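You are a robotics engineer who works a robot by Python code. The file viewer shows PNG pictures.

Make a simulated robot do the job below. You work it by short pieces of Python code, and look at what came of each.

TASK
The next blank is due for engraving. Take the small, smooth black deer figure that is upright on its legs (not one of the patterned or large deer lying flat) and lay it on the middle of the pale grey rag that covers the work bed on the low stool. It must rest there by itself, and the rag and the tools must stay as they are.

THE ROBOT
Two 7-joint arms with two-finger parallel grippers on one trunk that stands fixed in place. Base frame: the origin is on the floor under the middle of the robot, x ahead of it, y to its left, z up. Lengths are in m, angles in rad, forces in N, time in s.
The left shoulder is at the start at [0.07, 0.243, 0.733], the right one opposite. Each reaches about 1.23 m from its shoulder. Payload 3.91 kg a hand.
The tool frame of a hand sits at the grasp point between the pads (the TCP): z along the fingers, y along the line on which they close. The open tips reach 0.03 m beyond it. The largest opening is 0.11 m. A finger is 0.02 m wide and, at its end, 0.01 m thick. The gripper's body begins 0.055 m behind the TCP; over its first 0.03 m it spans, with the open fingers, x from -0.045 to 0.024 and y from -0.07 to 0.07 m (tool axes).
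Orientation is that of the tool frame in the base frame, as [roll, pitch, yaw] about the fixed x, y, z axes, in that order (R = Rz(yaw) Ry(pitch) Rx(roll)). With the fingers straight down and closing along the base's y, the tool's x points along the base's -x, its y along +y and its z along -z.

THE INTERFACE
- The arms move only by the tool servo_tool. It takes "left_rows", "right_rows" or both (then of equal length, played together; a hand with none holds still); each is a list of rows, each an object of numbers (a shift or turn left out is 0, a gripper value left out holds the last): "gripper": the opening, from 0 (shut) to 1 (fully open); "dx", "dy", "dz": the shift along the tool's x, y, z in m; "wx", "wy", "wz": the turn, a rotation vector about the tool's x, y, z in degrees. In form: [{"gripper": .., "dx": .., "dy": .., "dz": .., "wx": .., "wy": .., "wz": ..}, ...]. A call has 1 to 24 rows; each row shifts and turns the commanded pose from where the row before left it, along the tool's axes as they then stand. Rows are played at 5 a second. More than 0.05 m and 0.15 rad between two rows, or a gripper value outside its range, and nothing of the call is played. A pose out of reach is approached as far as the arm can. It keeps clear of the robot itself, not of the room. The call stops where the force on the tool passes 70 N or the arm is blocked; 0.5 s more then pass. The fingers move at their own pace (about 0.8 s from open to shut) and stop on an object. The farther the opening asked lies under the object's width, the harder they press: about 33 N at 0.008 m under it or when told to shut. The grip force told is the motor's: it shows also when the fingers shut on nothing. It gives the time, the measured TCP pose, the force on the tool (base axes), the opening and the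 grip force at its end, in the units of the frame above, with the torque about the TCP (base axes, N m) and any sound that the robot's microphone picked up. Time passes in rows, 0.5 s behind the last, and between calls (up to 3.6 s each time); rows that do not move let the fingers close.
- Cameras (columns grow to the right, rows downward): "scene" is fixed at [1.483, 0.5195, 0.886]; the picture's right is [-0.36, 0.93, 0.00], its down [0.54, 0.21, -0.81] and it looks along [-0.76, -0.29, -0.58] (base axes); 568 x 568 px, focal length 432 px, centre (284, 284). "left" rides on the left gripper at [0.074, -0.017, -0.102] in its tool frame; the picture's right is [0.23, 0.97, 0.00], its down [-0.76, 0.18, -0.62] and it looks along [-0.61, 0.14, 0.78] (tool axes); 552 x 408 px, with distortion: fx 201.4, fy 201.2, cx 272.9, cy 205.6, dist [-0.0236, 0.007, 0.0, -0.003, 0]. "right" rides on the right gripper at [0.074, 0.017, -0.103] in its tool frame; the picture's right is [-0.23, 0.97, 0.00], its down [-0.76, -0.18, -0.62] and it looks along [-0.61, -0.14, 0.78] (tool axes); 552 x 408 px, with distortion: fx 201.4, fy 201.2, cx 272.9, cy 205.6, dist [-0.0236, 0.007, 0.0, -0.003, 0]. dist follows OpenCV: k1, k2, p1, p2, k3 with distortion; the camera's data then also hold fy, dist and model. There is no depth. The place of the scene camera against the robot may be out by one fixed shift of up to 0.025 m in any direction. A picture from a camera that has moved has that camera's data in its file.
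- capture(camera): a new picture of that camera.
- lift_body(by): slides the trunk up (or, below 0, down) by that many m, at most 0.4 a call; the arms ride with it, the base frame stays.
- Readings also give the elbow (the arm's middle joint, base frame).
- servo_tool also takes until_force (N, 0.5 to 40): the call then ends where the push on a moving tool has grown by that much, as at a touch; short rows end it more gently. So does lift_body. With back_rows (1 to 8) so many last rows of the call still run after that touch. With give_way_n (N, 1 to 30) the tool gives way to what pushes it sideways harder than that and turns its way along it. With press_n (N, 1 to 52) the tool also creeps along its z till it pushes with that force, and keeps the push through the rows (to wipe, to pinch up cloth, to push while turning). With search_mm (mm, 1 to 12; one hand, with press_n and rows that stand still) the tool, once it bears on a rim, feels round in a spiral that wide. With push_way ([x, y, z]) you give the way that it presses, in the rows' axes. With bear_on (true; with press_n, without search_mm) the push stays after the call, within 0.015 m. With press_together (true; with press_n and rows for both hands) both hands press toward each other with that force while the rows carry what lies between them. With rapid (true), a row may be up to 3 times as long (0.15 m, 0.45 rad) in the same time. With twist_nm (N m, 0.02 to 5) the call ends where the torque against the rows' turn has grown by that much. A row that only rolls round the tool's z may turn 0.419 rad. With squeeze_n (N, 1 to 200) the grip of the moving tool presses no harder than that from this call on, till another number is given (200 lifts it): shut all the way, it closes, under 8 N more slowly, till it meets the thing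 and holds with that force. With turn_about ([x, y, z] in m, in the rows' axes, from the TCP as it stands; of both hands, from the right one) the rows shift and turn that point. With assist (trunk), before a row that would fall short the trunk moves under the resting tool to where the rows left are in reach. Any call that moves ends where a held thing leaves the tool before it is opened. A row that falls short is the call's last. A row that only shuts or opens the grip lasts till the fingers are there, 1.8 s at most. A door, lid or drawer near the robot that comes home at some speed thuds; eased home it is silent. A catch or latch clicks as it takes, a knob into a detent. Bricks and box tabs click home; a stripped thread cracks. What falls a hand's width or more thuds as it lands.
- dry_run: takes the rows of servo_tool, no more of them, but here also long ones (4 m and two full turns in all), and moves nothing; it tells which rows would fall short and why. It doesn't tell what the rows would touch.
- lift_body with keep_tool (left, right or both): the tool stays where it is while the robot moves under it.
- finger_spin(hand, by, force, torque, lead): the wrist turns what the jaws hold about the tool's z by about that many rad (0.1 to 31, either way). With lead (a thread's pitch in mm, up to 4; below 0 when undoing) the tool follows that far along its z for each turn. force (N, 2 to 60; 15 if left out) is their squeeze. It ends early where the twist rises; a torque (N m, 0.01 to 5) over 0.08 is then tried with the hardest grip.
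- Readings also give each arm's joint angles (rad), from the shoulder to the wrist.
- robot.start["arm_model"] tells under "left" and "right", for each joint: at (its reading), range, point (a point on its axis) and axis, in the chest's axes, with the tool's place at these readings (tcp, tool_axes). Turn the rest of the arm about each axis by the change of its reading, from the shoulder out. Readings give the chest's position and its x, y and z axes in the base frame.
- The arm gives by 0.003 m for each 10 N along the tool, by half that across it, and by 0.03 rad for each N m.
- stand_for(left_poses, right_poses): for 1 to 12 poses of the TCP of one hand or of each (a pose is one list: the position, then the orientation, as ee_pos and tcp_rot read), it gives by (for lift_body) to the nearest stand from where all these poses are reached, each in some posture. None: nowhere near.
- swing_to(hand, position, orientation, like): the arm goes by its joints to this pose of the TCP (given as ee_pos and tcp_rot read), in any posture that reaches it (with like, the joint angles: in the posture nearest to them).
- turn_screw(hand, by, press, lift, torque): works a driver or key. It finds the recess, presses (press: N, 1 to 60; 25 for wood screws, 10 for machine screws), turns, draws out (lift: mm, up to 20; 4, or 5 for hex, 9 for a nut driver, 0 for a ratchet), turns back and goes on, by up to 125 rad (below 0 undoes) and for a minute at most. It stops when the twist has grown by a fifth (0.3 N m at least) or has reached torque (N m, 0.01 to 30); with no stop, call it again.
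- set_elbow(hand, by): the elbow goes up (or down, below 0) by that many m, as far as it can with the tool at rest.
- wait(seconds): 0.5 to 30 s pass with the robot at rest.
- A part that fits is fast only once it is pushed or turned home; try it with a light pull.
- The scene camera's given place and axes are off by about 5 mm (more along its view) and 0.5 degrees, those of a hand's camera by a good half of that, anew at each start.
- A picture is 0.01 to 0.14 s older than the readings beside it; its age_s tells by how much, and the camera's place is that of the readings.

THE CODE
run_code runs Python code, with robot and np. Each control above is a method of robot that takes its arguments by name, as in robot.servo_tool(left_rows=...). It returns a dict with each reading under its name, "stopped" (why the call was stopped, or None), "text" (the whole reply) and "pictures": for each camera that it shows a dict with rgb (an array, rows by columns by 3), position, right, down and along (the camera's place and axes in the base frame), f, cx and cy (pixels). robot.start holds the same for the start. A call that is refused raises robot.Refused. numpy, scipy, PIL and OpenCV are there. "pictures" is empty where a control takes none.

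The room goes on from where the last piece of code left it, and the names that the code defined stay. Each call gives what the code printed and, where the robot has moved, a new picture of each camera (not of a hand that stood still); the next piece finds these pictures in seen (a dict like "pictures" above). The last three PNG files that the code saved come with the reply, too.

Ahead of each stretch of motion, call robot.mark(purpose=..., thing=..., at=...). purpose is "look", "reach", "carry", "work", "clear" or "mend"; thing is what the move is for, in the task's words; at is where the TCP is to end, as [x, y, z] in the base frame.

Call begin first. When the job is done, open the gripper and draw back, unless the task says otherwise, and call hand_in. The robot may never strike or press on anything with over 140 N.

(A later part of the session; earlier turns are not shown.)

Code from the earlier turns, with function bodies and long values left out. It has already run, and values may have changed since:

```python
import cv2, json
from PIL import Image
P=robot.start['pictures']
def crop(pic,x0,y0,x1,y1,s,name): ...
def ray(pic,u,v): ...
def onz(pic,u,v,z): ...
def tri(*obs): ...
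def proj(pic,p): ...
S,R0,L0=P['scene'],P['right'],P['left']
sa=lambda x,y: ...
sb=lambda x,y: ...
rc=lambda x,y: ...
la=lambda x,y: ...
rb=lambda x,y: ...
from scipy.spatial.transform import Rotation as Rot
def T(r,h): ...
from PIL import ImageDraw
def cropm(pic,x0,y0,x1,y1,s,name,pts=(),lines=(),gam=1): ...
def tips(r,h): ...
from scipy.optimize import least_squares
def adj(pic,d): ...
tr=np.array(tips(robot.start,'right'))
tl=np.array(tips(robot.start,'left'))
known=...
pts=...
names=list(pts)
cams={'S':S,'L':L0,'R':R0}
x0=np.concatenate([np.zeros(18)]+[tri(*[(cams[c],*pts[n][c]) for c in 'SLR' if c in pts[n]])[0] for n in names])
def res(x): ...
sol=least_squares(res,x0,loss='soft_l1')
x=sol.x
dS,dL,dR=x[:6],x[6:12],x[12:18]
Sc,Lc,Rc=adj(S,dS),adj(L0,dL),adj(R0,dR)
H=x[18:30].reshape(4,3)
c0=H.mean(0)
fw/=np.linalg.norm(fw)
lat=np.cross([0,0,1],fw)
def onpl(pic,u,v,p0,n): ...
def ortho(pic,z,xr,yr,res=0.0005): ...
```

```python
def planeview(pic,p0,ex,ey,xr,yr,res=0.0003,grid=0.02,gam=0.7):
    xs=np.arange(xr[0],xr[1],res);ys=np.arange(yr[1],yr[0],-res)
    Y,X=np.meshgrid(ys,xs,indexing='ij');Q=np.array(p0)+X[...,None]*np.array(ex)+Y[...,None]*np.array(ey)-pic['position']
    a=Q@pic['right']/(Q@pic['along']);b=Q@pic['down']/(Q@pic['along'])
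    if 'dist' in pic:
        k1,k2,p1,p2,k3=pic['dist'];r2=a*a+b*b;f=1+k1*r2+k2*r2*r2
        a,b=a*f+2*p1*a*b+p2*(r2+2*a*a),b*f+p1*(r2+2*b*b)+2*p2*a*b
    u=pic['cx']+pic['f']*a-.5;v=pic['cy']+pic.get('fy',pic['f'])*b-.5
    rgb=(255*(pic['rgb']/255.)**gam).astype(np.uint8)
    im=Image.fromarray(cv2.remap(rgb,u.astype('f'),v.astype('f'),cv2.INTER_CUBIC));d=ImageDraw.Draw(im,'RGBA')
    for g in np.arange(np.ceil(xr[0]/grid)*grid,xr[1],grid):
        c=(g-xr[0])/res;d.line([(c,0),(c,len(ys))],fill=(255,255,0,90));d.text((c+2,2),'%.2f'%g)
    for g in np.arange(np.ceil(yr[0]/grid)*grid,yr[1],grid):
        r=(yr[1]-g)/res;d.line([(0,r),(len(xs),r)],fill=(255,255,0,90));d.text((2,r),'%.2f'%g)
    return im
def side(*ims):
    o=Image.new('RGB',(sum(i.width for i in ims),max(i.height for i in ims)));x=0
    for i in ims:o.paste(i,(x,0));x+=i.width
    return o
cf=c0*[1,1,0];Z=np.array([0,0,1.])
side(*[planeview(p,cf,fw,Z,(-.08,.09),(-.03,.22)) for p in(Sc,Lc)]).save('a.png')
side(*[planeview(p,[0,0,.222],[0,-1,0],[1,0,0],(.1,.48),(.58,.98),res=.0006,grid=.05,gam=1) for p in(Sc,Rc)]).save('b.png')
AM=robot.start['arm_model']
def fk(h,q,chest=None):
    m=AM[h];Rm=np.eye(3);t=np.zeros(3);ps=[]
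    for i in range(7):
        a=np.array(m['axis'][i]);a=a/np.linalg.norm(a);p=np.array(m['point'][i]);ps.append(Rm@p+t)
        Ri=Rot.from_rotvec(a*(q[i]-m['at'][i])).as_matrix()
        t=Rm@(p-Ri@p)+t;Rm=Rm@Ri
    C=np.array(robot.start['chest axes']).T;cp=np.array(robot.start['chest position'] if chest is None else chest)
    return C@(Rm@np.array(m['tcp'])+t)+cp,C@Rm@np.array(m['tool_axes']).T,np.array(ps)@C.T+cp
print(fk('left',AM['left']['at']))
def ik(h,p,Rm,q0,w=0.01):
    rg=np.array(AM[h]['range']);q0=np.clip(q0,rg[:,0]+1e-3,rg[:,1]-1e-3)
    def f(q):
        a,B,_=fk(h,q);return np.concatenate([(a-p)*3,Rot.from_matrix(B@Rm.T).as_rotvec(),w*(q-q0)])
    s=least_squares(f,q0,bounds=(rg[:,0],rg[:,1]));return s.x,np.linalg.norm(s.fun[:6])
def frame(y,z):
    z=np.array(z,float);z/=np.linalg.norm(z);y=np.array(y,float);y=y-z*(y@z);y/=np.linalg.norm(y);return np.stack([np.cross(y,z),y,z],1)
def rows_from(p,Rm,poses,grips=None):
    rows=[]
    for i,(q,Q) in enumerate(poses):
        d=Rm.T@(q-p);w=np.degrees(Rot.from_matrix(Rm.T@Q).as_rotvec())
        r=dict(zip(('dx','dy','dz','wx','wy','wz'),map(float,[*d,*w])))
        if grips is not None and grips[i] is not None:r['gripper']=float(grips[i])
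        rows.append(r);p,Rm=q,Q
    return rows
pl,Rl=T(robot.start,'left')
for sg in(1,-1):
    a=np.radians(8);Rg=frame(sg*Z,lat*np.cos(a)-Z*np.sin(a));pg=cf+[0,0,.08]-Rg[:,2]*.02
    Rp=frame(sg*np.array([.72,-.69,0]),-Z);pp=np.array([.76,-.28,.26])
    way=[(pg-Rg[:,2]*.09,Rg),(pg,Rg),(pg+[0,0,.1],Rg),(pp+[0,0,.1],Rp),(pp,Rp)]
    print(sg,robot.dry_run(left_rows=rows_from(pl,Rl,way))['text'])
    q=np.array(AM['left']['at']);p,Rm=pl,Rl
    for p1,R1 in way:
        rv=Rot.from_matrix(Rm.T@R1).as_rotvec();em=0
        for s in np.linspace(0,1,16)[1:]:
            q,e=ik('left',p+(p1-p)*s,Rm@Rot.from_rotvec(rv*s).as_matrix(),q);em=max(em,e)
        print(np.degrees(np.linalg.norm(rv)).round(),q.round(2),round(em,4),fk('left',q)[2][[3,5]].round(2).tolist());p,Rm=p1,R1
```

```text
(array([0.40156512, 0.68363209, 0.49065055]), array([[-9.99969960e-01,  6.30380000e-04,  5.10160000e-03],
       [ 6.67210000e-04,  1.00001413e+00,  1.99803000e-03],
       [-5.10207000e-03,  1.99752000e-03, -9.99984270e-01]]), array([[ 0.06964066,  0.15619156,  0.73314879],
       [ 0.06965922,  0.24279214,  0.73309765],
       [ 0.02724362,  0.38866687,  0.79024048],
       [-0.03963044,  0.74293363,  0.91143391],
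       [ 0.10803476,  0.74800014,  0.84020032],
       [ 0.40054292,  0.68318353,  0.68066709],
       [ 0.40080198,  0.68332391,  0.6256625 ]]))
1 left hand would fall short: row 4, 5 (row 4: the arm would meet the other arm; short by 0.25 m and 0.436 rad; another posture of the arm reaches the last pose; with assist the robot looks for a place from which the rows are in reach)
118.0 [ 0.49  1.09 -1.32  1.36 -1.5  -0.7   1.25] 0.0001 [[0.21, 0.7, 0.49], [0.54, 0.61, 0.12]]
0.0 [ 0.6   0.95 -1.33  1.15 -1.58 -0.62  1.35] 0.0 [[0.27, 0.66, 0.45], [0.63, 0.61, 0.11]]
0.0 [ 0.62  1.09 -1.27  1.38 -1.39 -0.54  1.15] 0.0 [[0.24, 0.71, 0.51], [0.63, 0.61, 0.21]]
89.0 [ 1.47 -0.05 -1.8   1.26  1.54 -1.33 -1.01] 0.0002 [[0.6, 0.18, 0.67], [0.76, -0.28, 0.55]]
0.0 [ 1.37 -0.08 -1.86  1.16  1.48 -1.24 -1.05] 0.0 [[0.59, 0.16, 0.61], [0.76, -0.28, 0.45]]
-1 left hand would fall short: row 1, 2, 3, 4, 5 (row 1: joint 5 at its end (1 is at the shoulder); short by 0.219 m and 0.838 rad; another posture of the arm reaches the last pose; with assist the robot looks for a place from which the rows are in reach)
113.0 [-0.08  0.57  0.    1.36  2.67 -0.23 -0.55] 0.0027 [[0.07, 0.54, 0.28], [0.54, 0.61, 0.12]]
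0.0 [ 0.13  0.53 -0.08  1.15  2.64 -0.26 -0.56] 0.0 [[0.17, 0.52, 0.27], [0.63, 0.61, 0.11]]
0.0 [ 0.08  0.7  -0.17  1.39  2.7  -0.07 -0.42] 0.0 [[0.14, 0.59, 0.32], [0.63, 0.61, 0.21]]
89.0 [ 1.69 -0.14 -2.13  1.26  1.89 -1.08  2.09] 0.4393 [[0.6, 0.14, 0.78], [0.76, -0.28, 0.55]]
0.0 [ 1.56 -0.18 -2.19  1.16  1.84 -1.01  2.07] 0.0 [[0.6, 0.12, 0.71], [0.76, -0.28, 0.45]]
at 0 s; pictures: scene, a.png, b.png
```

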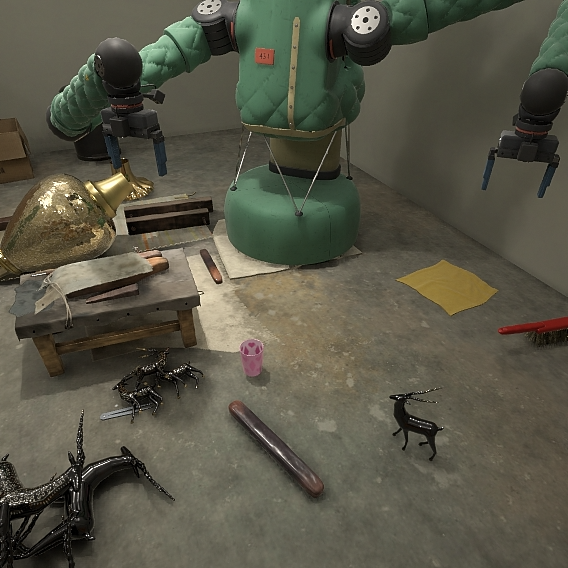

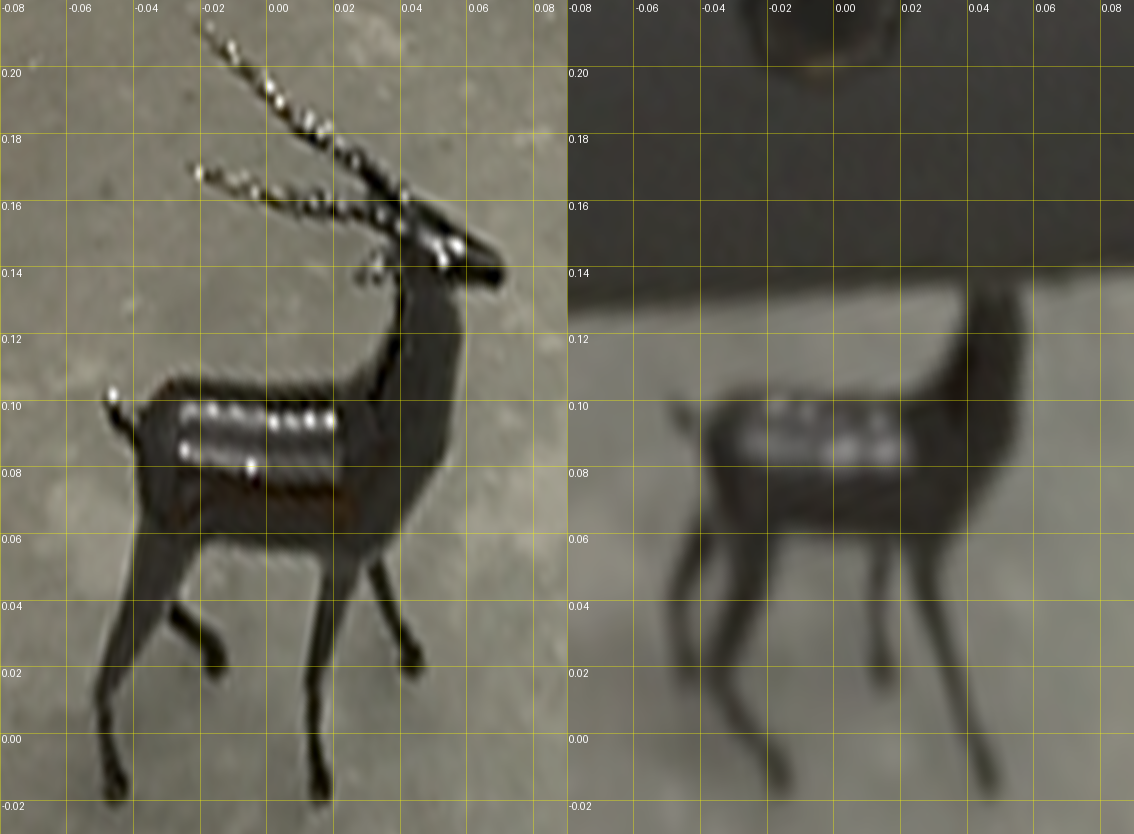

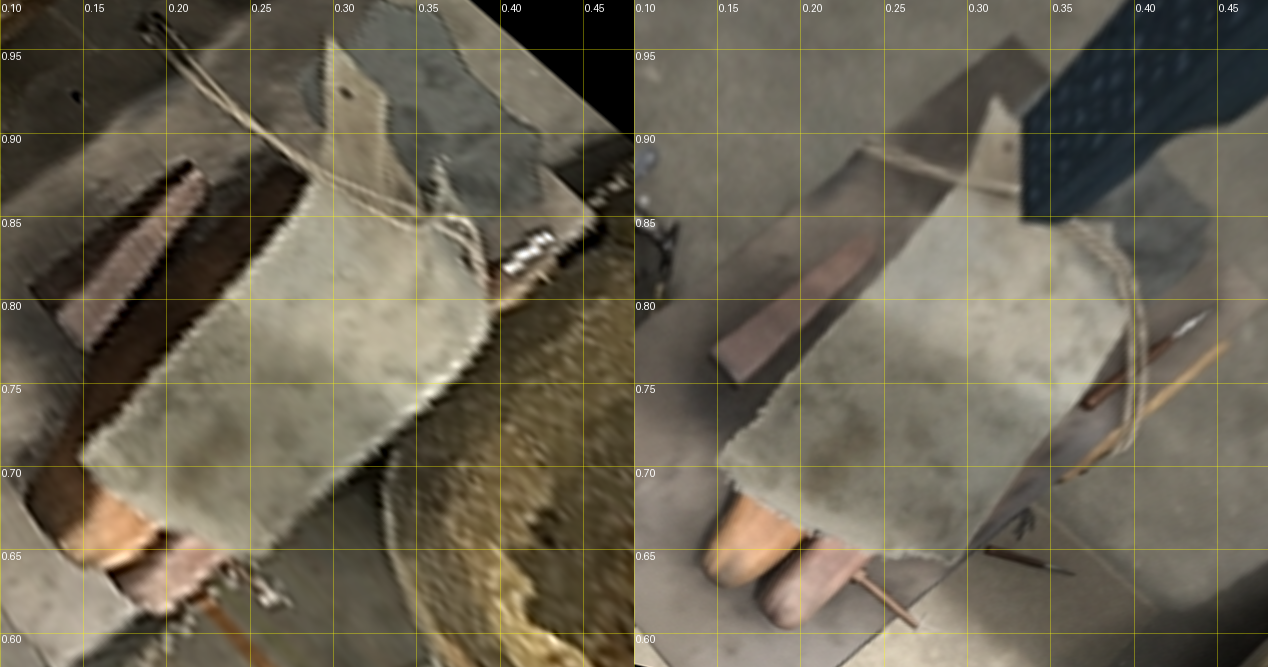

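```python
print('vase ring',tri((Sc,4,262),(Rc,22,136)))
for u,v in((62,228),(62,174),(122,173)):
    o,d=ray(Sc,u,v);print([(o+d*(y-o[1])/d[1]).round(2).tolist() for y in(-.6,-.7,-.8,-.9)])
for u,v in((58,60),(40,10)):
    print([onz(Rc,u,v,z).round(2).tolist() for z in(.1,.2,.3)])
def ease(n):
    t=np.arange(1,n+1)/n;return t*t*(3-2*t)
def bez(ps,s):
    ps=[np.array(p,float) for p in ps]
    while len(ps)>1: ps=[a+(b-a)*s for a,b in zip(ps,ps[1:])]
    return ps[0]
def slerp(A,B,s): return A@Rot.from_rotvec(Rot.from_matrix(A.T@B).as_rotvec()*s).as_matrix()
def chk(rows): return (max(np.linalg.norm([r.get(k,0) for k in('dx','dy','dz')]) for r in rows),np.radians(max(np.linalg.norm([r.get(k,0) for k in('wx','wy','wz')]) for r in rows)))
a=np.radians(8);Rg=frame(Z,lat*np.cos(a)-Z*np.sin(a));body=cf+[0,0,.081];pg=body-Rg[:,2]*.02
pre=pg-Rg[:,2]*.065
ss=ease(24)
posL=[(bez([pl,pl+[.08,-.03,-.12],pre-Rg[:,2]*.1+[0,0,.02],pre],s),slerp(Rl,Rg,s)) for s in ss]
rowsL=rows_from(pl,Rl,posL,[1-.45*s for s in ss])
pr,Rr=T(robot.start,'right');pr1=np.array([.68,-.58,.62])
posR=[(bez([pr,(pr+pr1)/2+[.03,0,.02],pr1],s),Rr) for s in ss]
rowsR=rows_from(pr,Rr,posR)
print(pre,chk(rowsL),chk(rowsR))
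print(robot.dry_run(left_rows=rowsL,right_rows=rowsR)['text'])
q=np.array(AM['right']['at'])
for p,Q in posR[::3]+posR[-1:]:
    q,e=ik('right',p,Q,q);print(q.round(2),round(e,3),fk('right',q)[2][3].round(2))
cor=[np.array([x,y,z]) for x in(-.045,.09) for y in(-.07,.07) for z in(-.055,-.12)]
print([round(min((p+Q@c)[2] for c in cor),3) for p,Q in posL])
```

```text
vase ring (array([ 0.6649, -0.8099,  0.0796]), [0.0116, 0.0116])
[[0.56, -0.6, 0.19], [0.48, -0.7, 0.13], [0.4, -0.8, 0.07], [0.32, -0.9, 0.01]]
[[0.5, -0.6, 0.35], [0.41, -0.7, 0.3], [0.33, -0.8, 0.26], [0.24, -0.9, 0.21]]
[[0.24, -0.6, 0.26], [0.12, -0.7, 0.2], [0.01, -0.8, 0.15], [-0.1, -0.9, 0.09]]
[[0.55, -0.56, 0.1], [0.57, -0.47, 0.2], [0.58, -0.39, 0.3]]
[[0.48, -0.52, 0.1], [0.51, -0.44, 0.2], [0.54, -0.36, 0.3]]
[0.75248868 0.59679362 0.09282971] (np.float64(0.038966882132516714), np.float64(0.12891349847682096)) (np.float64(0.029516922319348715), np.float64(0.0))
every row is in reach
[ 1.07  0.59 -0.94  1.92  1.27 -2.01  1.13] 0.0 [ 0.49 -0.52  0.53]
[ 1.07  0.64 -0.92  1.93  1.29 -2.01  1.1 ] 0.0 [ 0.48 -0.54  0.54]
[ 1.07  0.73 -0.88  1.94  1.32 -2.01  1.03] 0.0 [ 0.45 -0.58  0.55]
[ 1.05  0.85 -0.83  1.94  1.36 -2.    0.92] 0.0 [ 0.41 -0.63  0.57]
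[ 1.04  0.98 -0.78  1.92  1.4  -1.98  0.79] 0.0 [ 0.36 -0.68  0.59]
[ 1.01  1.1  -0.74  1.89  1.43 -1.95  0.66] 0.0 [ 0.31 -0.71  0.62]
[ 0.99  1.2  -0.71  1.85  1.45 -1.92  0.54] 0.0 [ 0.27 -0.74  0.64]
[ 0.98  1.26 -0.7   1.82  1.47 -1.9   0.46] 0.0 [ 0.24 -0.75  0.65]
[ 0.97  1.27 -0.7   1.81  1.47 -1.9   0.45] 0.0 [ 0.24 -0.75  0.65]
[np.float64(0.538), np.float64(0.53), np.float64(0.517), np.float64(0.499), np.float64(0.476), np.float64(0.448), np.float64(0.416), np.float64(0.381), np.float64(0.343), np.float64(0.303), np.float64(0.263), np.float64(0.224), np.float64(0.187), np.float64(0.153), np.float64(0.123), np.float64(0.097), np.float64(0.076), np.float64(0.06), np.float64(0.048), np.float64(0.04), np.float64(0.035), np.float64(0.033), np.float64(0.032), np.float64(0.031)]
at 0 s; pictures: scene
```

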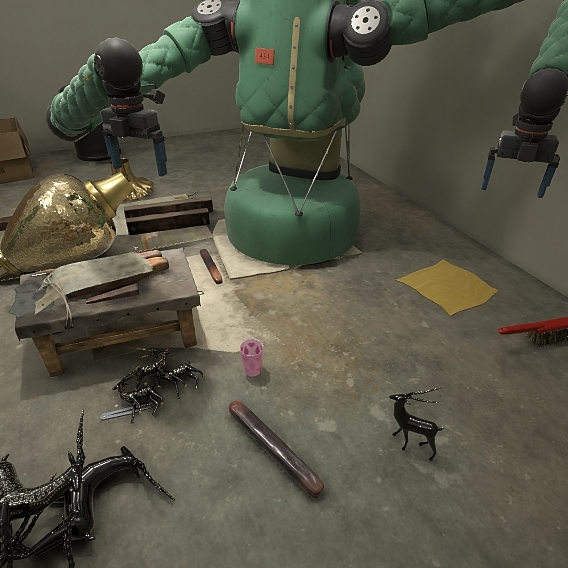

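```python
robot.mark(purpose='reach',thing='small smooth black deer figure',at=[float(v) for v in pg])
r=robot.servo_tool(left_rows=rowsL,right_rows=rowsR);print(r['text'],r['stopped'])
cmdL=posL[-1];r1=r
print(cmdL[0],T(r,'left')[0],Rot.from_matrix(cmdL[1].T@T(r,'left')[1]).as_rotvec())
```

```text
time: 6.0
left_ee_pos: [0.7513, 0.5966, 0.0936]
left_tcp_rot: [1.707, -0.001, 1.492]
left_wrist_force: [0.1, 0.0, -0.8]
left_torque: [0.0, -0.03, 0.06]
left_gripper_width: 0.061
left_gripper_force: 0.1
left_joint angles: [0.454, 1.056, -1.218, 1.325, -1.555, -0.644, 1.262]
left_elbow: [0.2127, 0.6965, 0.4697]
right_ee_pos: [0.679, -0.5808, 0.621]
right_tcp_rot: [-3.139, -0.002, 3.141]
right_wrist_force: [0.1, -0.3, 0.1]
right_torque: [0.01, -0.02, -0.02]
right_gripper_width: 0.1102
right_gripper_force: 0.1
right_joint angles: [1.318, 1.349, -1.117, 1.822, 1.564, -1.78, 0.459]
right_elbow: [0.2196, -0.7652, 0.7085]
left joints allow a turn about the tool's z of: [4.189, -1.745]
right joints allow a turn about the tool's z of: [2.443, -3.316]
trunk travel left (down, up): [-0.178, 0.762]
chest position: [0.0043, 0.0006, 0.7315]
chest axes: [[1.0, 0.0, -0.0064], [0.0, 1.0, 0.0002], [0.0064, -0.0002, 1.0]] None
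[0.75248868 0.59679362 0.09282971] [0.7513 0.5966 0.0936] [-0.00342333 -0.00117226  0.00117229]
at 6 s; pictures: scene, right, left
```

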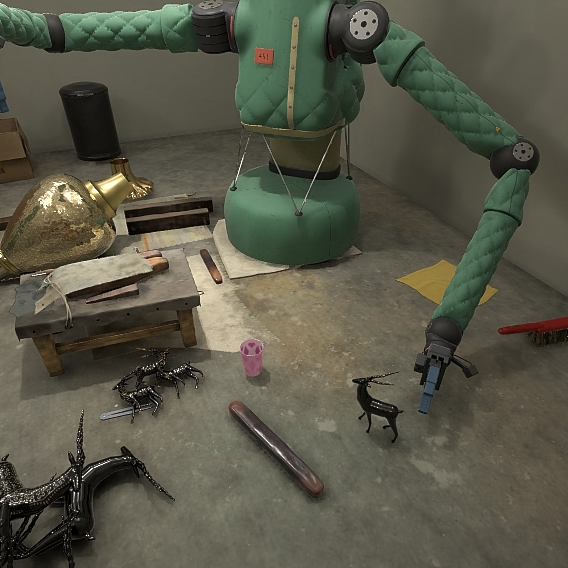

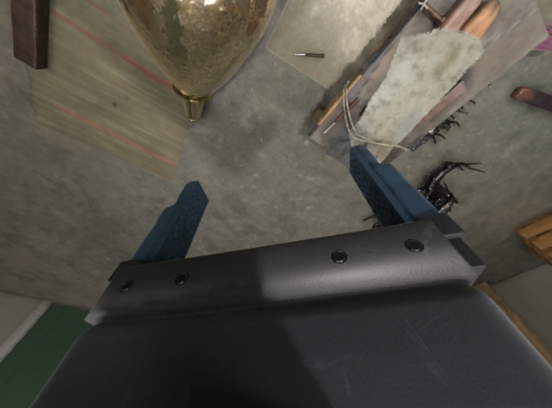

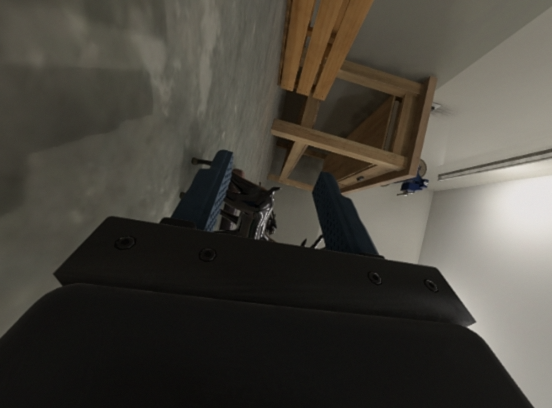

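```python
S1=adj(seen['scene'],dS);L1=seen['left'];R1=seen['right']
S1b=robot.capture(camera='scene')['pictures']['scene']
print(np.abs(S1b['rgb'].astype(int)-S1['rgb'])[360:450,345:410].mean())
crop(S1,340,350,450,460,8,'a.png')
cropm(L1,160,130,360,270,5,'b.png',gam=.6)
d=np.abs(cv2.GaussianBlur(S1['rgb'],(3,3),0).astype(int)-cv2.GaussianBlur(S['rgb'],(3,3),0)).max(2)
Image.fromarray(np.clip(d*4,0,255).astype(np.uint8)).save('c.png')
```

```text
0.7774358974358975
at 6 s; pictures: a.png, b.png, c.png
```

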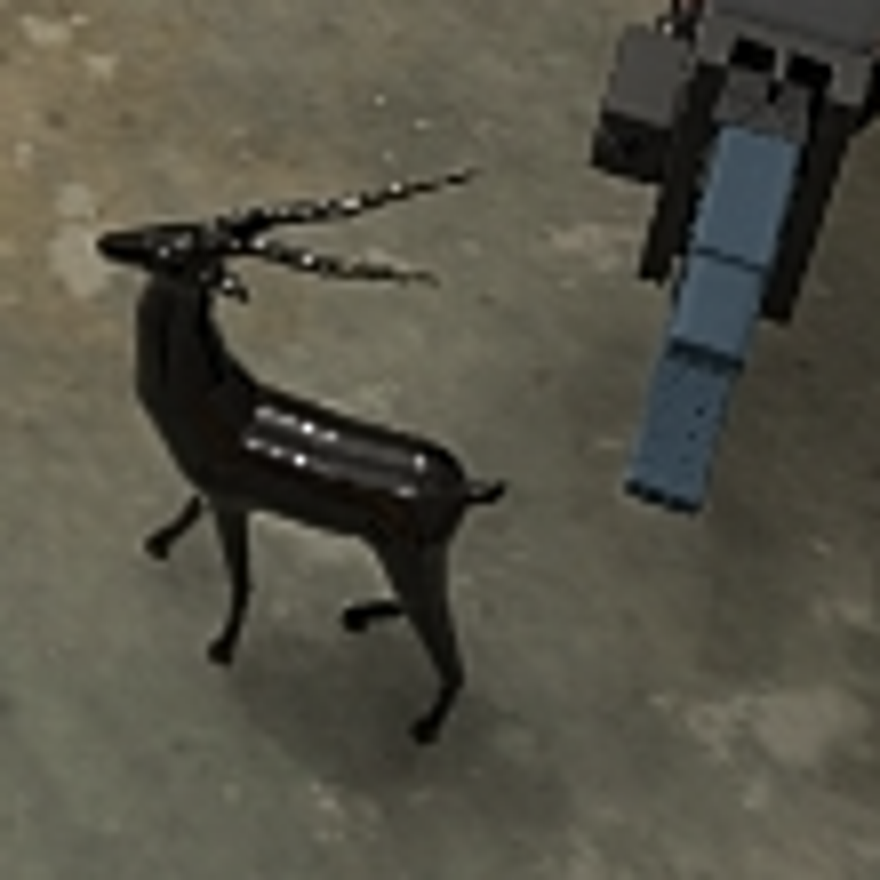

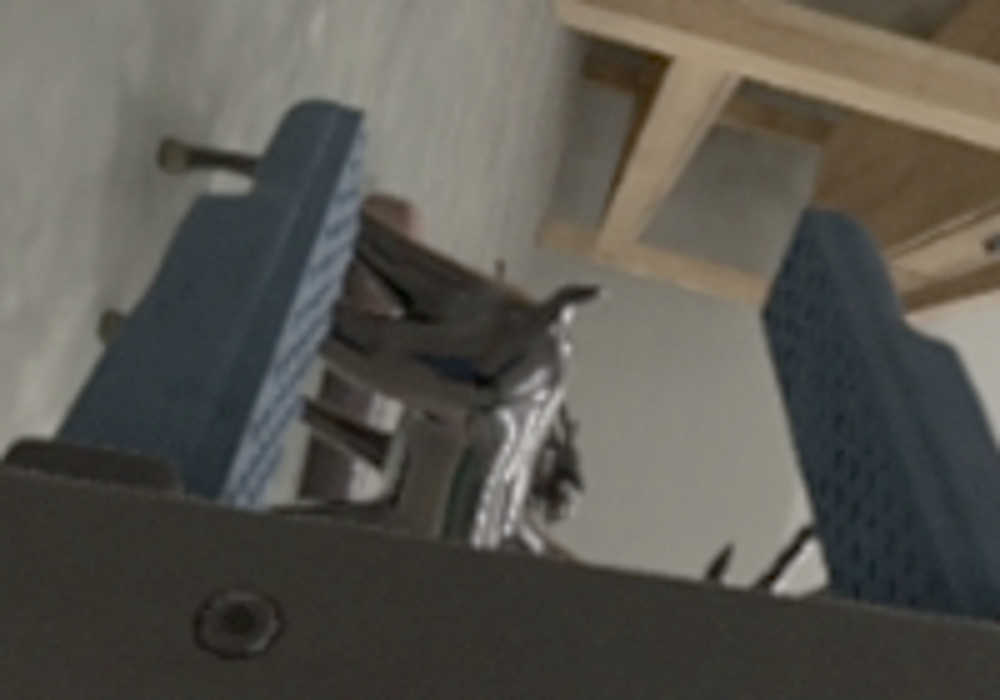

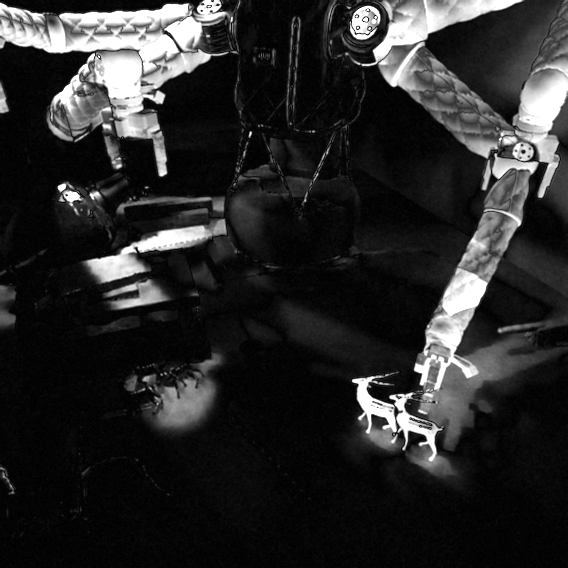

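```python
s1=lambda x,y:(340+x/8,350+y/8)
l1=lambda x,y:(160+x/5,130+y/5)
p1,Q1=T(r1,'left');w=r1['left_gripper_width']/2
known2=known+[(p1+Q1@[0,-w-.005,.029]-[0,0,.001],s1(663,497)),(p1+Q1@[0,w+.005,.029]-[0,0,.001],s1(706,356))]
for p,uv in known2: print(proj(Sc,p+[0,0,.001]).round(1),uv)
pts2=dict(pts)
pts2.update({'FR1':{'S':s1(157,546),'z':.003},'FL1':{'S':s1(220,653),'z':.003},'HR1':{'S':s1(354,620),'L1':l1(113,328),'z':.003},'HL1':{'S':s1(425,733),'L1':l1(175,156),'z':.003},
'tail1':{'S':s1(503,487),'L1':l1(598,291)}})
cams2={'S':(S,0,np.eye(3)),'L':(L0,1,Rl),'R':(R0,2,Rr),'L1':(L1,1,Q1),'R1':(R1,2,T(r1,'right')[1])}
def adjh(pic,d,Q): return adj(pic,np.concatenate([Q@d[:3],Q@d[3:]]))
def bundle(pts,cams,known):
    names=list(pts)
    def init(n):
        o=[(cams[c][0],*pts[n][c]) for c in pts[n] if c!='z']
        return tri(*o)[0] if len(o)>1 else onz(*o[0],pts[n]['z'])
    x0=np.concatenate([np.zeros(18)]+[init(n) for n in names])
    mk=lambda x:{c:adjh(p,x[6*i:6*i+6],Q) for c,(p,i,Q) in cams.items()}
    def res(x):
        C=mk(x)
        r=[x[:3]/0.015,x[3:6]/0.008,x[6:9]/0.003,x[9:12]/0.005,x[12:15]/0.003,x[15:18]/0.005]
        for p,uv in known: r.append((proj(C['S'],p+[0,0,0.001])-uv)/0.5)
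        for j,n in enumerate(names):
            p=x[18+3*j:21+3*j]
            for c in pts[n]:
                if c!='z': r.append((proj(C[c],p)-pts[n][c])/0.7)
            if 'z' in pts[n]: r.append([(p[2]-pts[n]['z'])/0.001])
        return np.concatenate(r)
    sol=least_squares(res,x0,loss='soft_l1');x=sol.x
    return x[:18].reshape(3,6),mk(x),{n:x[18+3*j:21+3*j] for j,n in enumerate(names)},sol.cost
pts2.pop('r2')
D,C,X,cost=bundle(pts2,cams2,known2);print(D.round(4),cost)
for n in X:print(n,X[n].round(4))
for p,uv in known2: print(proj(C['S'],p+[0,0,.001]).round(1),uv)
H=np.array([X[n] for n in('FR1','FL1','HR1','HL1')]);cf1=H.mean(0)*[1,1,0]
fw1=(H[0]+H[1]-H[2]-H[3]);fw1[2]=0;fw1/=np.linalg.norm(fw1);lat1=np.cross(Z,fw1);print(cf1,fw1,lat1)
S1=adj(seen['scene'],D[0])
side(*[planeview(p,cf1,fw1,Z,(-.08,.09),(-.03,.22)) for p in(S1,C['L1'])]).save('a.png')
crop(R1,300,0,520,170,5,'b.png')
side(*[planeview(p,[0,0,.222],[0,-1,0],[1,0,0],(.1,.48),(.58,.98),res=.0007,grid=.05,gam=1) for p in(S1,C['R'],C['R1'])]).save('c.png')
```

```text
[117.9 167. ] (117.7, 167.0)
[162.7 174.4] (162.9, 174.2)
[484.3 188.4] (484.0, 188.5)
[539.9 196.2] (540.3, 196.0)
[421.4 412. ] (422.875, 412.125)
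[426.6 394.8] (428.25, 394.5)
[[-0.0015 -0.0059 -0.014   0.0057  0.0001 -0.0092]
 [-0.0012  0.0018  0.0017  0.0043 -0.0018 -0.0021]
 [ 0.0002  0.0001  0.0028  0.0027  0.0012  0.0026]] 7.359997167999712
FR [0.8189 0.5451 0.0029]
FL [0.8491 0.5705 0.0029]
HR [0.8242 0.6047 0.0029]
HL [0.8542 0.6304 0.0029]
tail [0.8385 0.6354 0.0981]
s1 [ 0.7143 -0.0043  0.189 ]
s2 [ 0.9839 -0.3434  0.1864]
s3 [ 0.8117 -0.509   0.1885]
r1 [ 0.7021 -0.1491  0.2232]
r3 [ 0.9366 -0.3272  0.1992]
w1 [ 0.7732 -0.1473  0.2095]
w2 [ 0.753  -0.1639  0.2099]
cup [0.7453 0.155  0.085 ]
brush [0.4279 0.7634 0.0671]
yel [0.3209 0.6438 0.0021]
FR1 [0.8026 0.4598 0.003 ]
FL1 [0.833  0.4851 0.003 ]
HR1 [0.8065 0.5201 0.0023]
HL1 [0.8381 0.5455 0.0027]
tail1 [0.8264 0.5495 0.1006]
[117.7 167.1] (117.7, 167.0)
[162.9 174.4] (162.9, 174.2)
[484.6 188.3] (484.0, 188.5)
[540.1 196. ] (540.3, 196.0)
[422.6 412.1] (422.875, 412.125)
[427.9 394.8] (428.25, 394.5)
[0.82002795 0.50264381 0.        ] [-0.0743572  -0.99723167  0.        ] [ 0.99723167 -0.0743572   0.        ]
at 6 s; pictures: a.png, b.png, c.png
```

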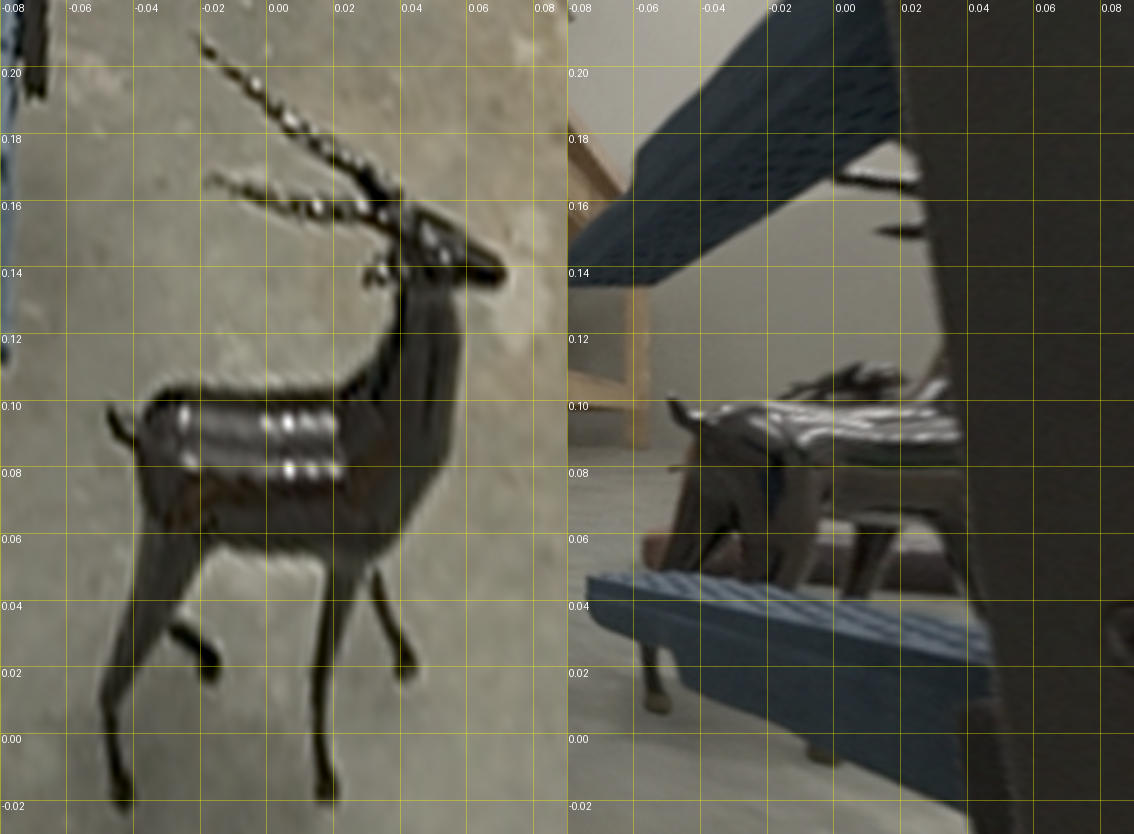

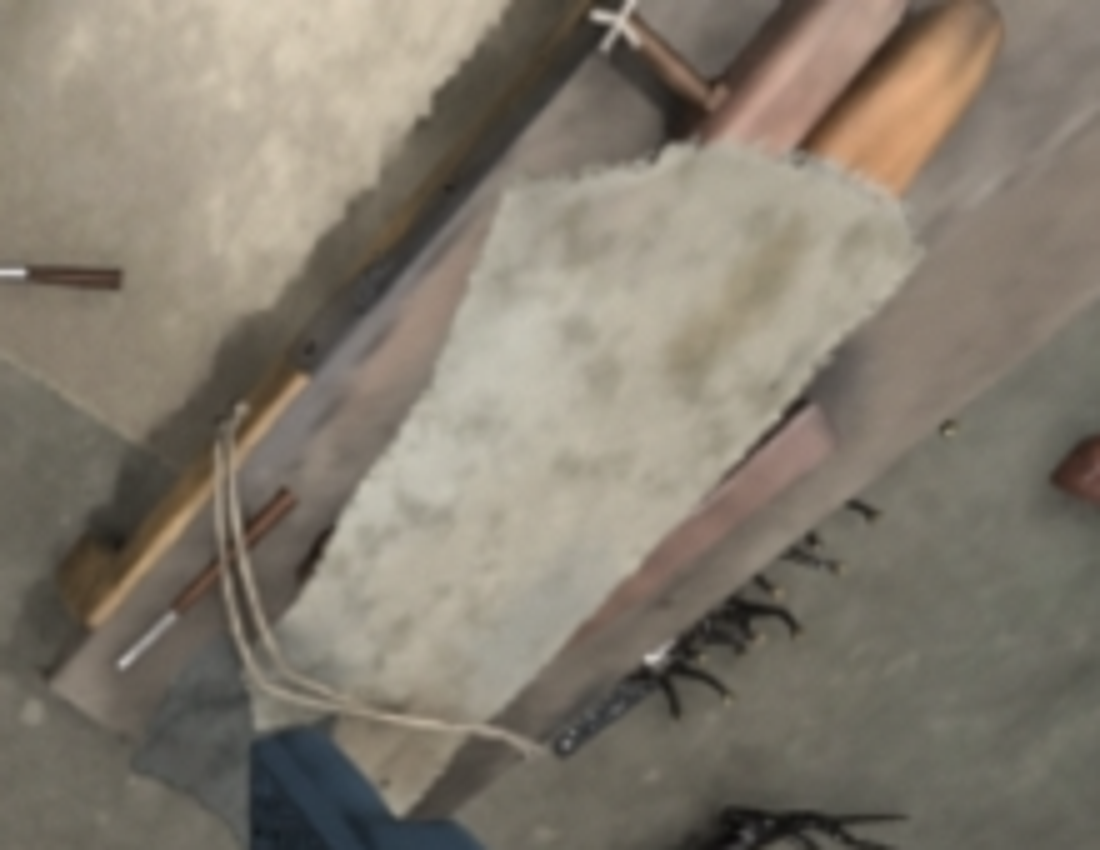

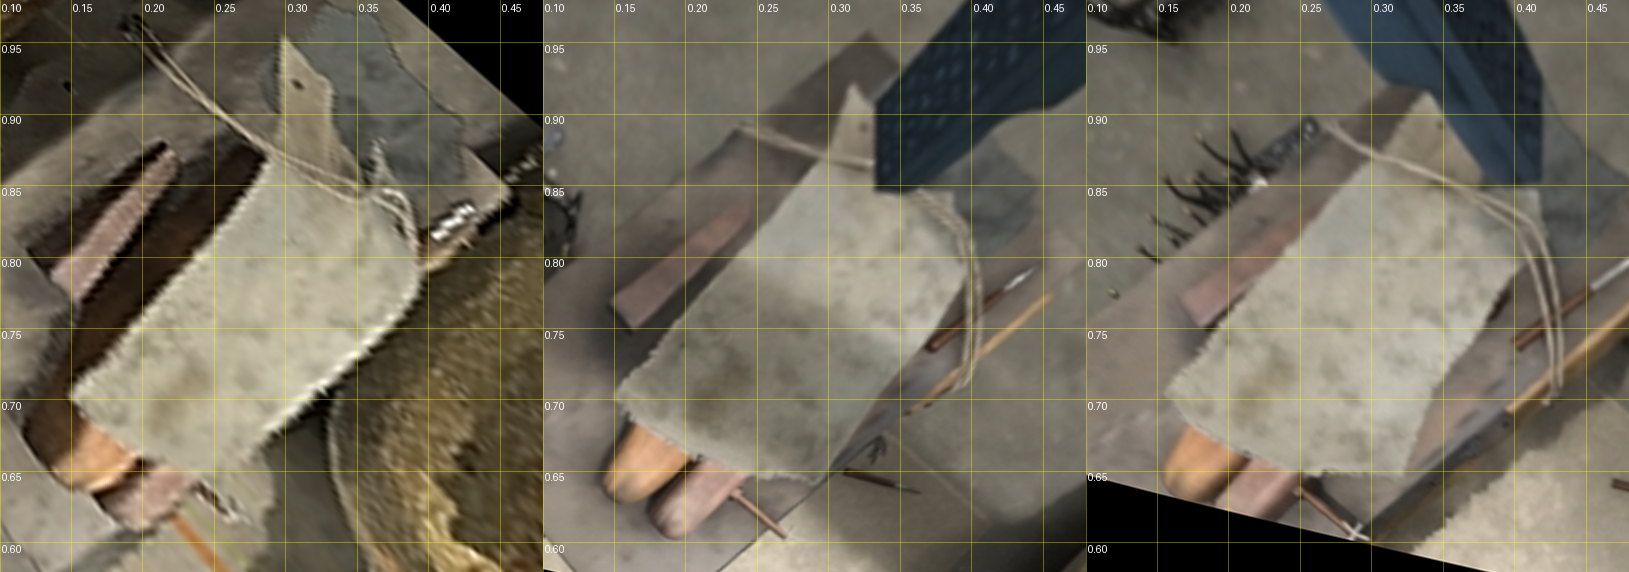

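```python
def go(poses,grips=None,**kw):
    global cmdL
    rows=rows_from(*cmdL,poses,grips)
    r=robot.servo_tool(left_rows=rows,**kw)
    cmdL=poses[-1]
    print('\n'.join(l for l in r['text'].split('\n') if not l.startswith(('right','chest','trunk'))),'\nstopped:',r['stopped'])
    print('aim',cmdL[0].round(4),'err',(T(r,'left')[0]-cmdL[0]).round(4),Rot.from_matrix(cmdL[1].T@T(r,'left')[1]).as_rotvec().round(4))
    return r
body=np.array([.822,.5025,.0822]);pg=body-Rg[:,2]*.02
pre2=pg-Rg[:,2]*.036
robot.mark(purpose='reach',thing='small smooth black deer figure',at=[float(v) for v in pg])
p0=cmdL[0]
r2=go([(bez([p0,pre2-Rg[:,2]*.018,pre2],s),Rg) for s in ease(7)])
S2=adj(r2['pictures']['scene'],D[0]);L2=adjh(r2['pictures']['left'],D[1],T(r2,'left')[1])
cropm(S2,340,340,450,450,8,'a.png',gam=.7)
cropm(L2,120,60,400,270,4,'b.png',[body+fw1*s+Z*z for s in(-.01,0,.01) for z in(-.016,.016)]+[X['HL1'],X['HR1'],X['FL1'],X['FR1'],X['tail1']],gam=.6)
planeview(L2,body*[1,1,0],fw1,Z,(-.08,.09),(-.03,.22)).save('c.png')
```

```text
time: 7.7
left_ee_pos: [0.7682, 0.5065, 0.0914]
left_tcp_rot: [1.707, -0.001, 1.492]
left_wrist_force: [-0.2, 0.8, -0.1]
left_torque: [0.0, -0.03, -0.01]
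left_gripper_width: 0.061
left_gripper_force: 0.1
left_joint angles: [0.45, 0.979, -1.194, 1.4, -1.396, -0.642, 1.023]
left_elbow: [0.2255, 0.671, 0.4389]
left joints allow a turn about the tool's z of: [4.014, -1.92] 
stopped: None
aim [0.7667 0.5068 0.09  ] err [ 0.0015 -0.0003  0.0014] [-0.0034 -0.0012  0.0012]
Traceback (most recent call last):
  File "code10", line 15, in <module>
    S2=adj(r2['pictures']['scene'],D[0]);L2=adjh(r2['pictures']['left'],D[1],T(r2,'left')[1])
           ~~~~~~~~~~~~~~^^^^^^^^^
KeyError: 'scene'
at 8 s; pictures: scene, left
```

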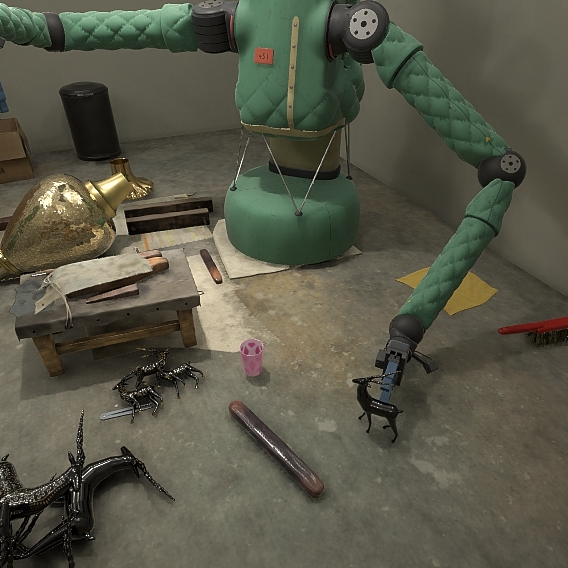

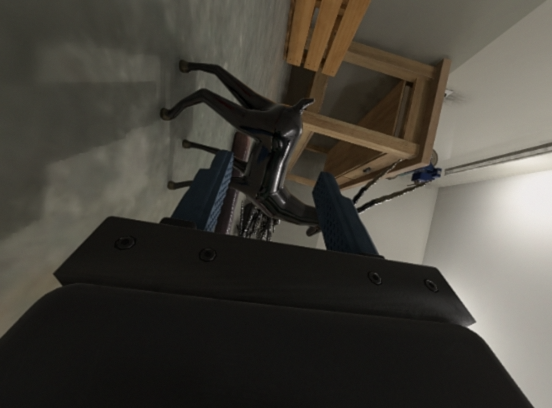

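```python
S2=adj(seen['scene'],D[0]);L2raw=seen['left'];L2=adjh(seen['left'],D[1],T(r2,'left')[1])
cropm(S2,340,340,450,450,8,'a.png',gam=.7)
cropm(L2,140,40,440,260,4,'b.png',[body+fw1*s+Z*z for s in(-.01,0,.01) for z in(-.016,.016)]+[X['HL1'],X['HR1'],X['FL1'],X['FR1'],X['tail1']]+tips(r2,'left'),gam=.6)
planeview(L2,body*[1,1,0],fw1,Z,(-.08,.09),(-.03,.22)).save('c.png')
```

```text
at 8 s; pictures: a.png, b.png, c.png
```

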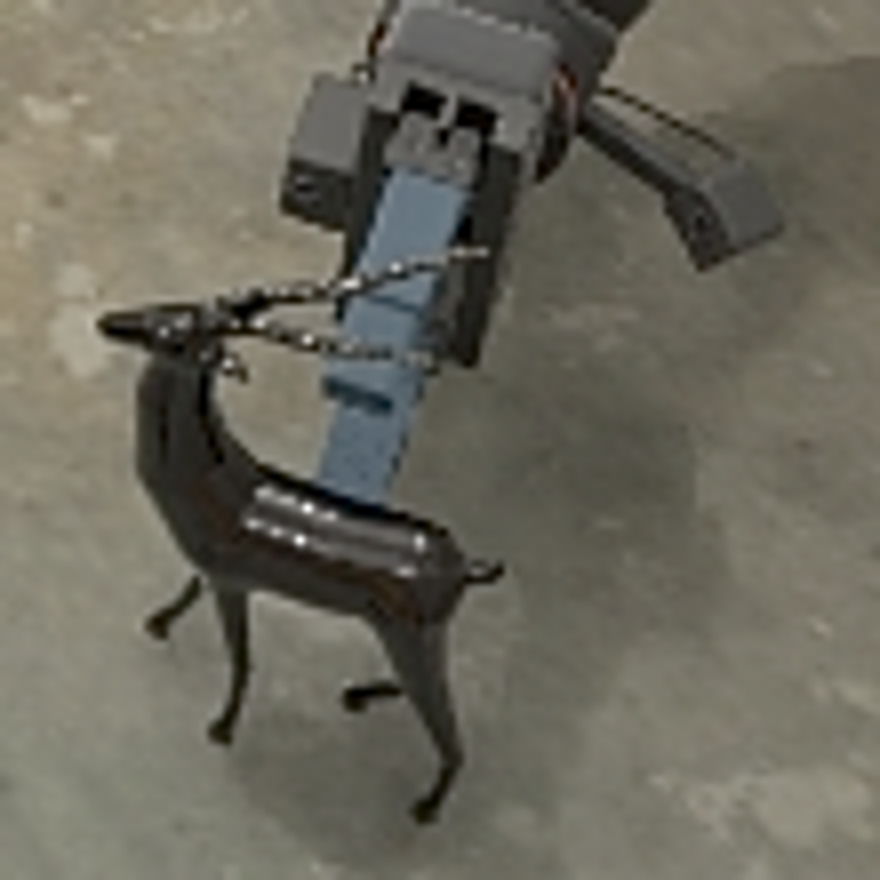

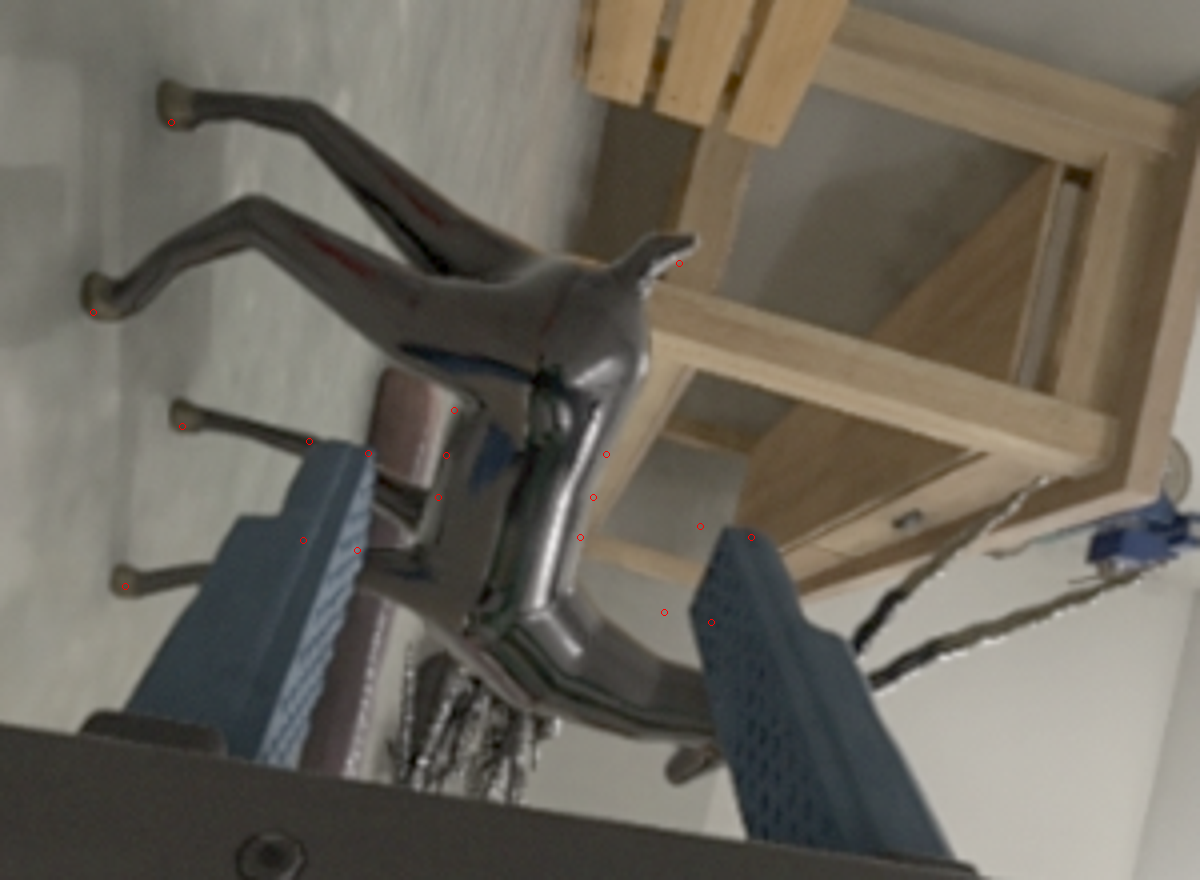

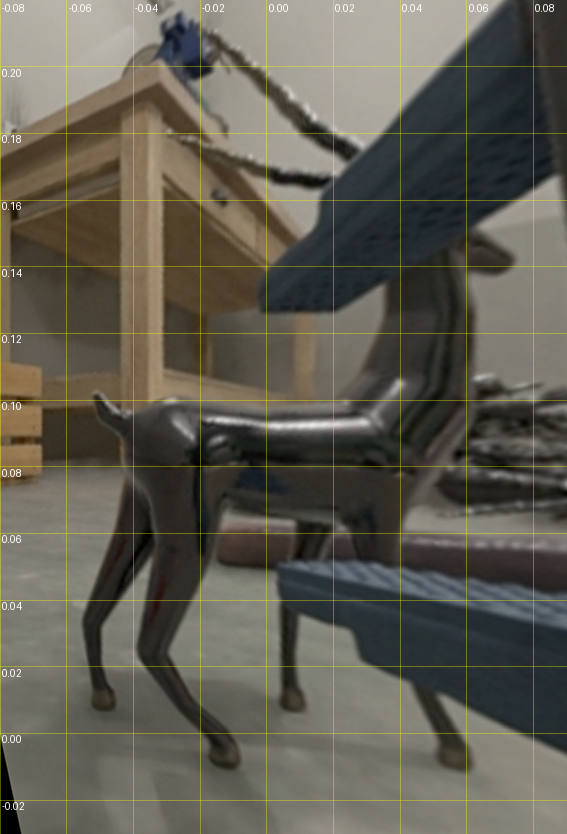

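```python
l2=lambda x,y:(140+x/4,40+y/4)
pts3={k:dict(v) for k,v in pts2.items()}
for n,p in dict(HL1=(175,103),HR1=(98,296),FL1=(185,415),FR1=(125,581),tail1=(696,240)).items(): pts3[n]['L2']=l2(*p)
pts3['nose1']={'S':s1(98,245),'L2':l2(672,777)}
pts3['antL']={'S':s1(440,280),'L2':l2(1050,480)}
r1c=lambda x,y:(300+x/5,y/5)
pts3['r1']['R1']=r1c(924,252);pts3['r3']['R1']=r1c(402,818);pts3['s3']['R1']=r1c(52,685);pts3['w1']['R1']=r1c(836,445);pts3['w2']['R1']=r1c(815,403)
pts3['r2']={'R':rc(230,322),'R1':r1c(503,187)}
pts3['dot']={'S':sb(215,424),'R':rc(407,778),'R1':r1c(384,783)}
pts3['chis']={'R':rc(135,686),'R1':r1c(119,667),'S':sb(160,277)}
cams3=dict(cams2);cams3['L2']=(L2raw,1,T(r2,'left')[1])
D,C,X,cost=bundle(pts3,cams3,known2);print(D.round(4),cost)
for n in X:print(n,X[n].round(4),{c:(proj(C[c],X[n])-pts3[n][c]).round(1).tolist() for c in pts3[n] if c!='z'})
H=np.array([X[n] for n in('FR1','FL1','HR1','HL1')]);cf1=H.mean(0)*[1,1,0]
fw1=(H[0]+H[1]-H[2]-H[3]);fw1[2]=0;fw1/=np.linalg.norm(fw1);lat1=np.cross(Z,fw1);print(cf1,fw1,lat1)
for n in('FR1','FL1','HR1','HL1','tail1','nose1','antL'): print(n,((X[n]-cf1)@np.stack([fw1,lat1,Z],1)).round(4))
side(*[planeview(p,cf1,fw1,Z,(-.08,.09),(-.03,.22)) for p in(adj(seen['scene'],D[0]),C['L2'])]).save('a.png')
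```

```text
[[-0.0028  0.0042 -0.0146  0.0027  0.0001 -0.0012]
 [-0.0038 -0.0011  0.0044  0.0016  0.001  -0.0067]
 [ 0.0007 -0.0012 -0.0006  0.0027  0.0011 -0.0016]] 27.73932435347576
FR [0.8168 0.5476 0.0029] {'S': [0.4, -0.5], 'L': [0.1, 0.1], 'R': [-0.3, 0.2]}
FL [0.847  0.5731 0.0029] {'S': [0.3, -0.5], 'L': [0.2, 0.1], 'R': [-0.3, 0.2]}
HR [0.8226 0.6067 0.0029] {'S': [0.1, -0.1], 'L': [-0.1, 0.2]}
HL [0.8525 0.6326 0.0028] {'S': [-0.1, -0.1], 'L': [0.1, 0.3]}
tail [0.8365 0.6376 0.0974] {'S': [-0.0, -0.0], 'L': [0.1, 0.0]}
s1 [ 0.7143 -0.0043  0.1874] {'S': [0.2, -0.0], 'R': [-0.1, 0.1]}
s2 [ 0.9869 -0.3446  0.1849] {'S': [-0.4, -0.2], 'R': [0.4, -0.6]}
s3 [ 0.8144 -0.5128  0.1874] {'S': [0.2, -0.1], 'R': [0.1, 0.1], 'R1': [-0.2, 0.1]}
r1 [ 0.7028 -0.1514  0.2204] {'S': [-0.9, 0.3], 'R': [0.0, -0.1], 'R1': [0.2, -0.1]}
r3 [ 0.9388 -0.3267  0.1989] {'S': [0.2, -0.6], 'R': [0.9, -0.7], 'R1': [-0.8, 2.5]}
w1 [ 0.7746 -0.1494  0.2062] {'S': [-0.7, 0.5], 'R': [-0.2, -0.2], 'R1': [0.4, -0.1]}
w2 [ 0.7541 -0.1659  0.2073] {'S': [0.2, 0.3], 'R': [-0.4, 0.1], 'R1': [0.2, -0.0]}
cup [0.7454 0.1572 0.0827] {'S': [0.2, 0.2], 'R': [0.1, 0.1], 'L': [-0.3, -0.2]}
brush [0.4279 0.7618 0.0682] {'S': [-0.2, -0.0], 'L': [0.2, 0.1]}
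yel [0.3219 0.6424 0.0022] {'S': [0.8, 0.9], 'L': [-0.5, -0.3]}
FR1 [0.8019 0.462  0.0029] {'S': [0.1, -0.0], 'L2': [0.0, 0.0]}
FL1 [0.8324 0.4875 0.003 ] {'S': [0.0, 0.0], 'L2': [-0.0, 0.0]}
HR1 [0.8056 0.5221 0.0027] {'S': [0.1, -0.4], 'L1': [0.7, -0.5], 'L2': [-0.3, 0.2]}
HL1 [0.8362 0.5472 0.0029] {'S': [-0.1, -0.6], 'L1': [0.4, -0.6], 'L2': [-0.3, 0.2]}
tail1 [0.8221 0.5529 0.0985] {'S': [0.4, -0.6], 'L1': [0.6, -0.4], 'L2': [-0.5, 0.2]}
nose1 [0.8145 0.434  0.1366] {'S': [0.0, 0.2], 'L2': [0.0, 0.1]}
antL [0.8416 0.5248 0.1884] {'S': [0.1, 0.3], 'L2': [0.0, 0.1]}
r2 [ 0.6441 -0.3078  0.1925] {'R': [0.1, 1.2], 'R1': [-0.1, -1.5]}
dot [ 0.9066 -0.3348  0.1989] {'S': [-0.1, 0.6], 'R': [-1.6, -0.1], 'R1': [0.9, 0.0]}
chis [ 0.8089 -0.4762  0.1903] {'R': [-0.2, 0.7], 'R1': [0.2, -0.9], 'S': [-0.1, 0.3]}
[0.81902015 0.50471671 0.        ] [-0.06296996 -0.99801542  0.        ] [ 0.99801542 -0.06296996  0.        ]
FR1 [ 0.0437 -0.0144  0.0029]
FL1 [0.0163 0.0144 0.003 ]
HR1 [-0.0165 -0.0145  0.0027]
HL1 [-0.0435  0.0145  0.0029]
tail1 [-0.0483  0.0001  0.0985]
nose1 [ 0.0709 -0.      0.1366]
antL [-0.0215  0.0213  0.1884]
at 8 s; pictures: a.png
```

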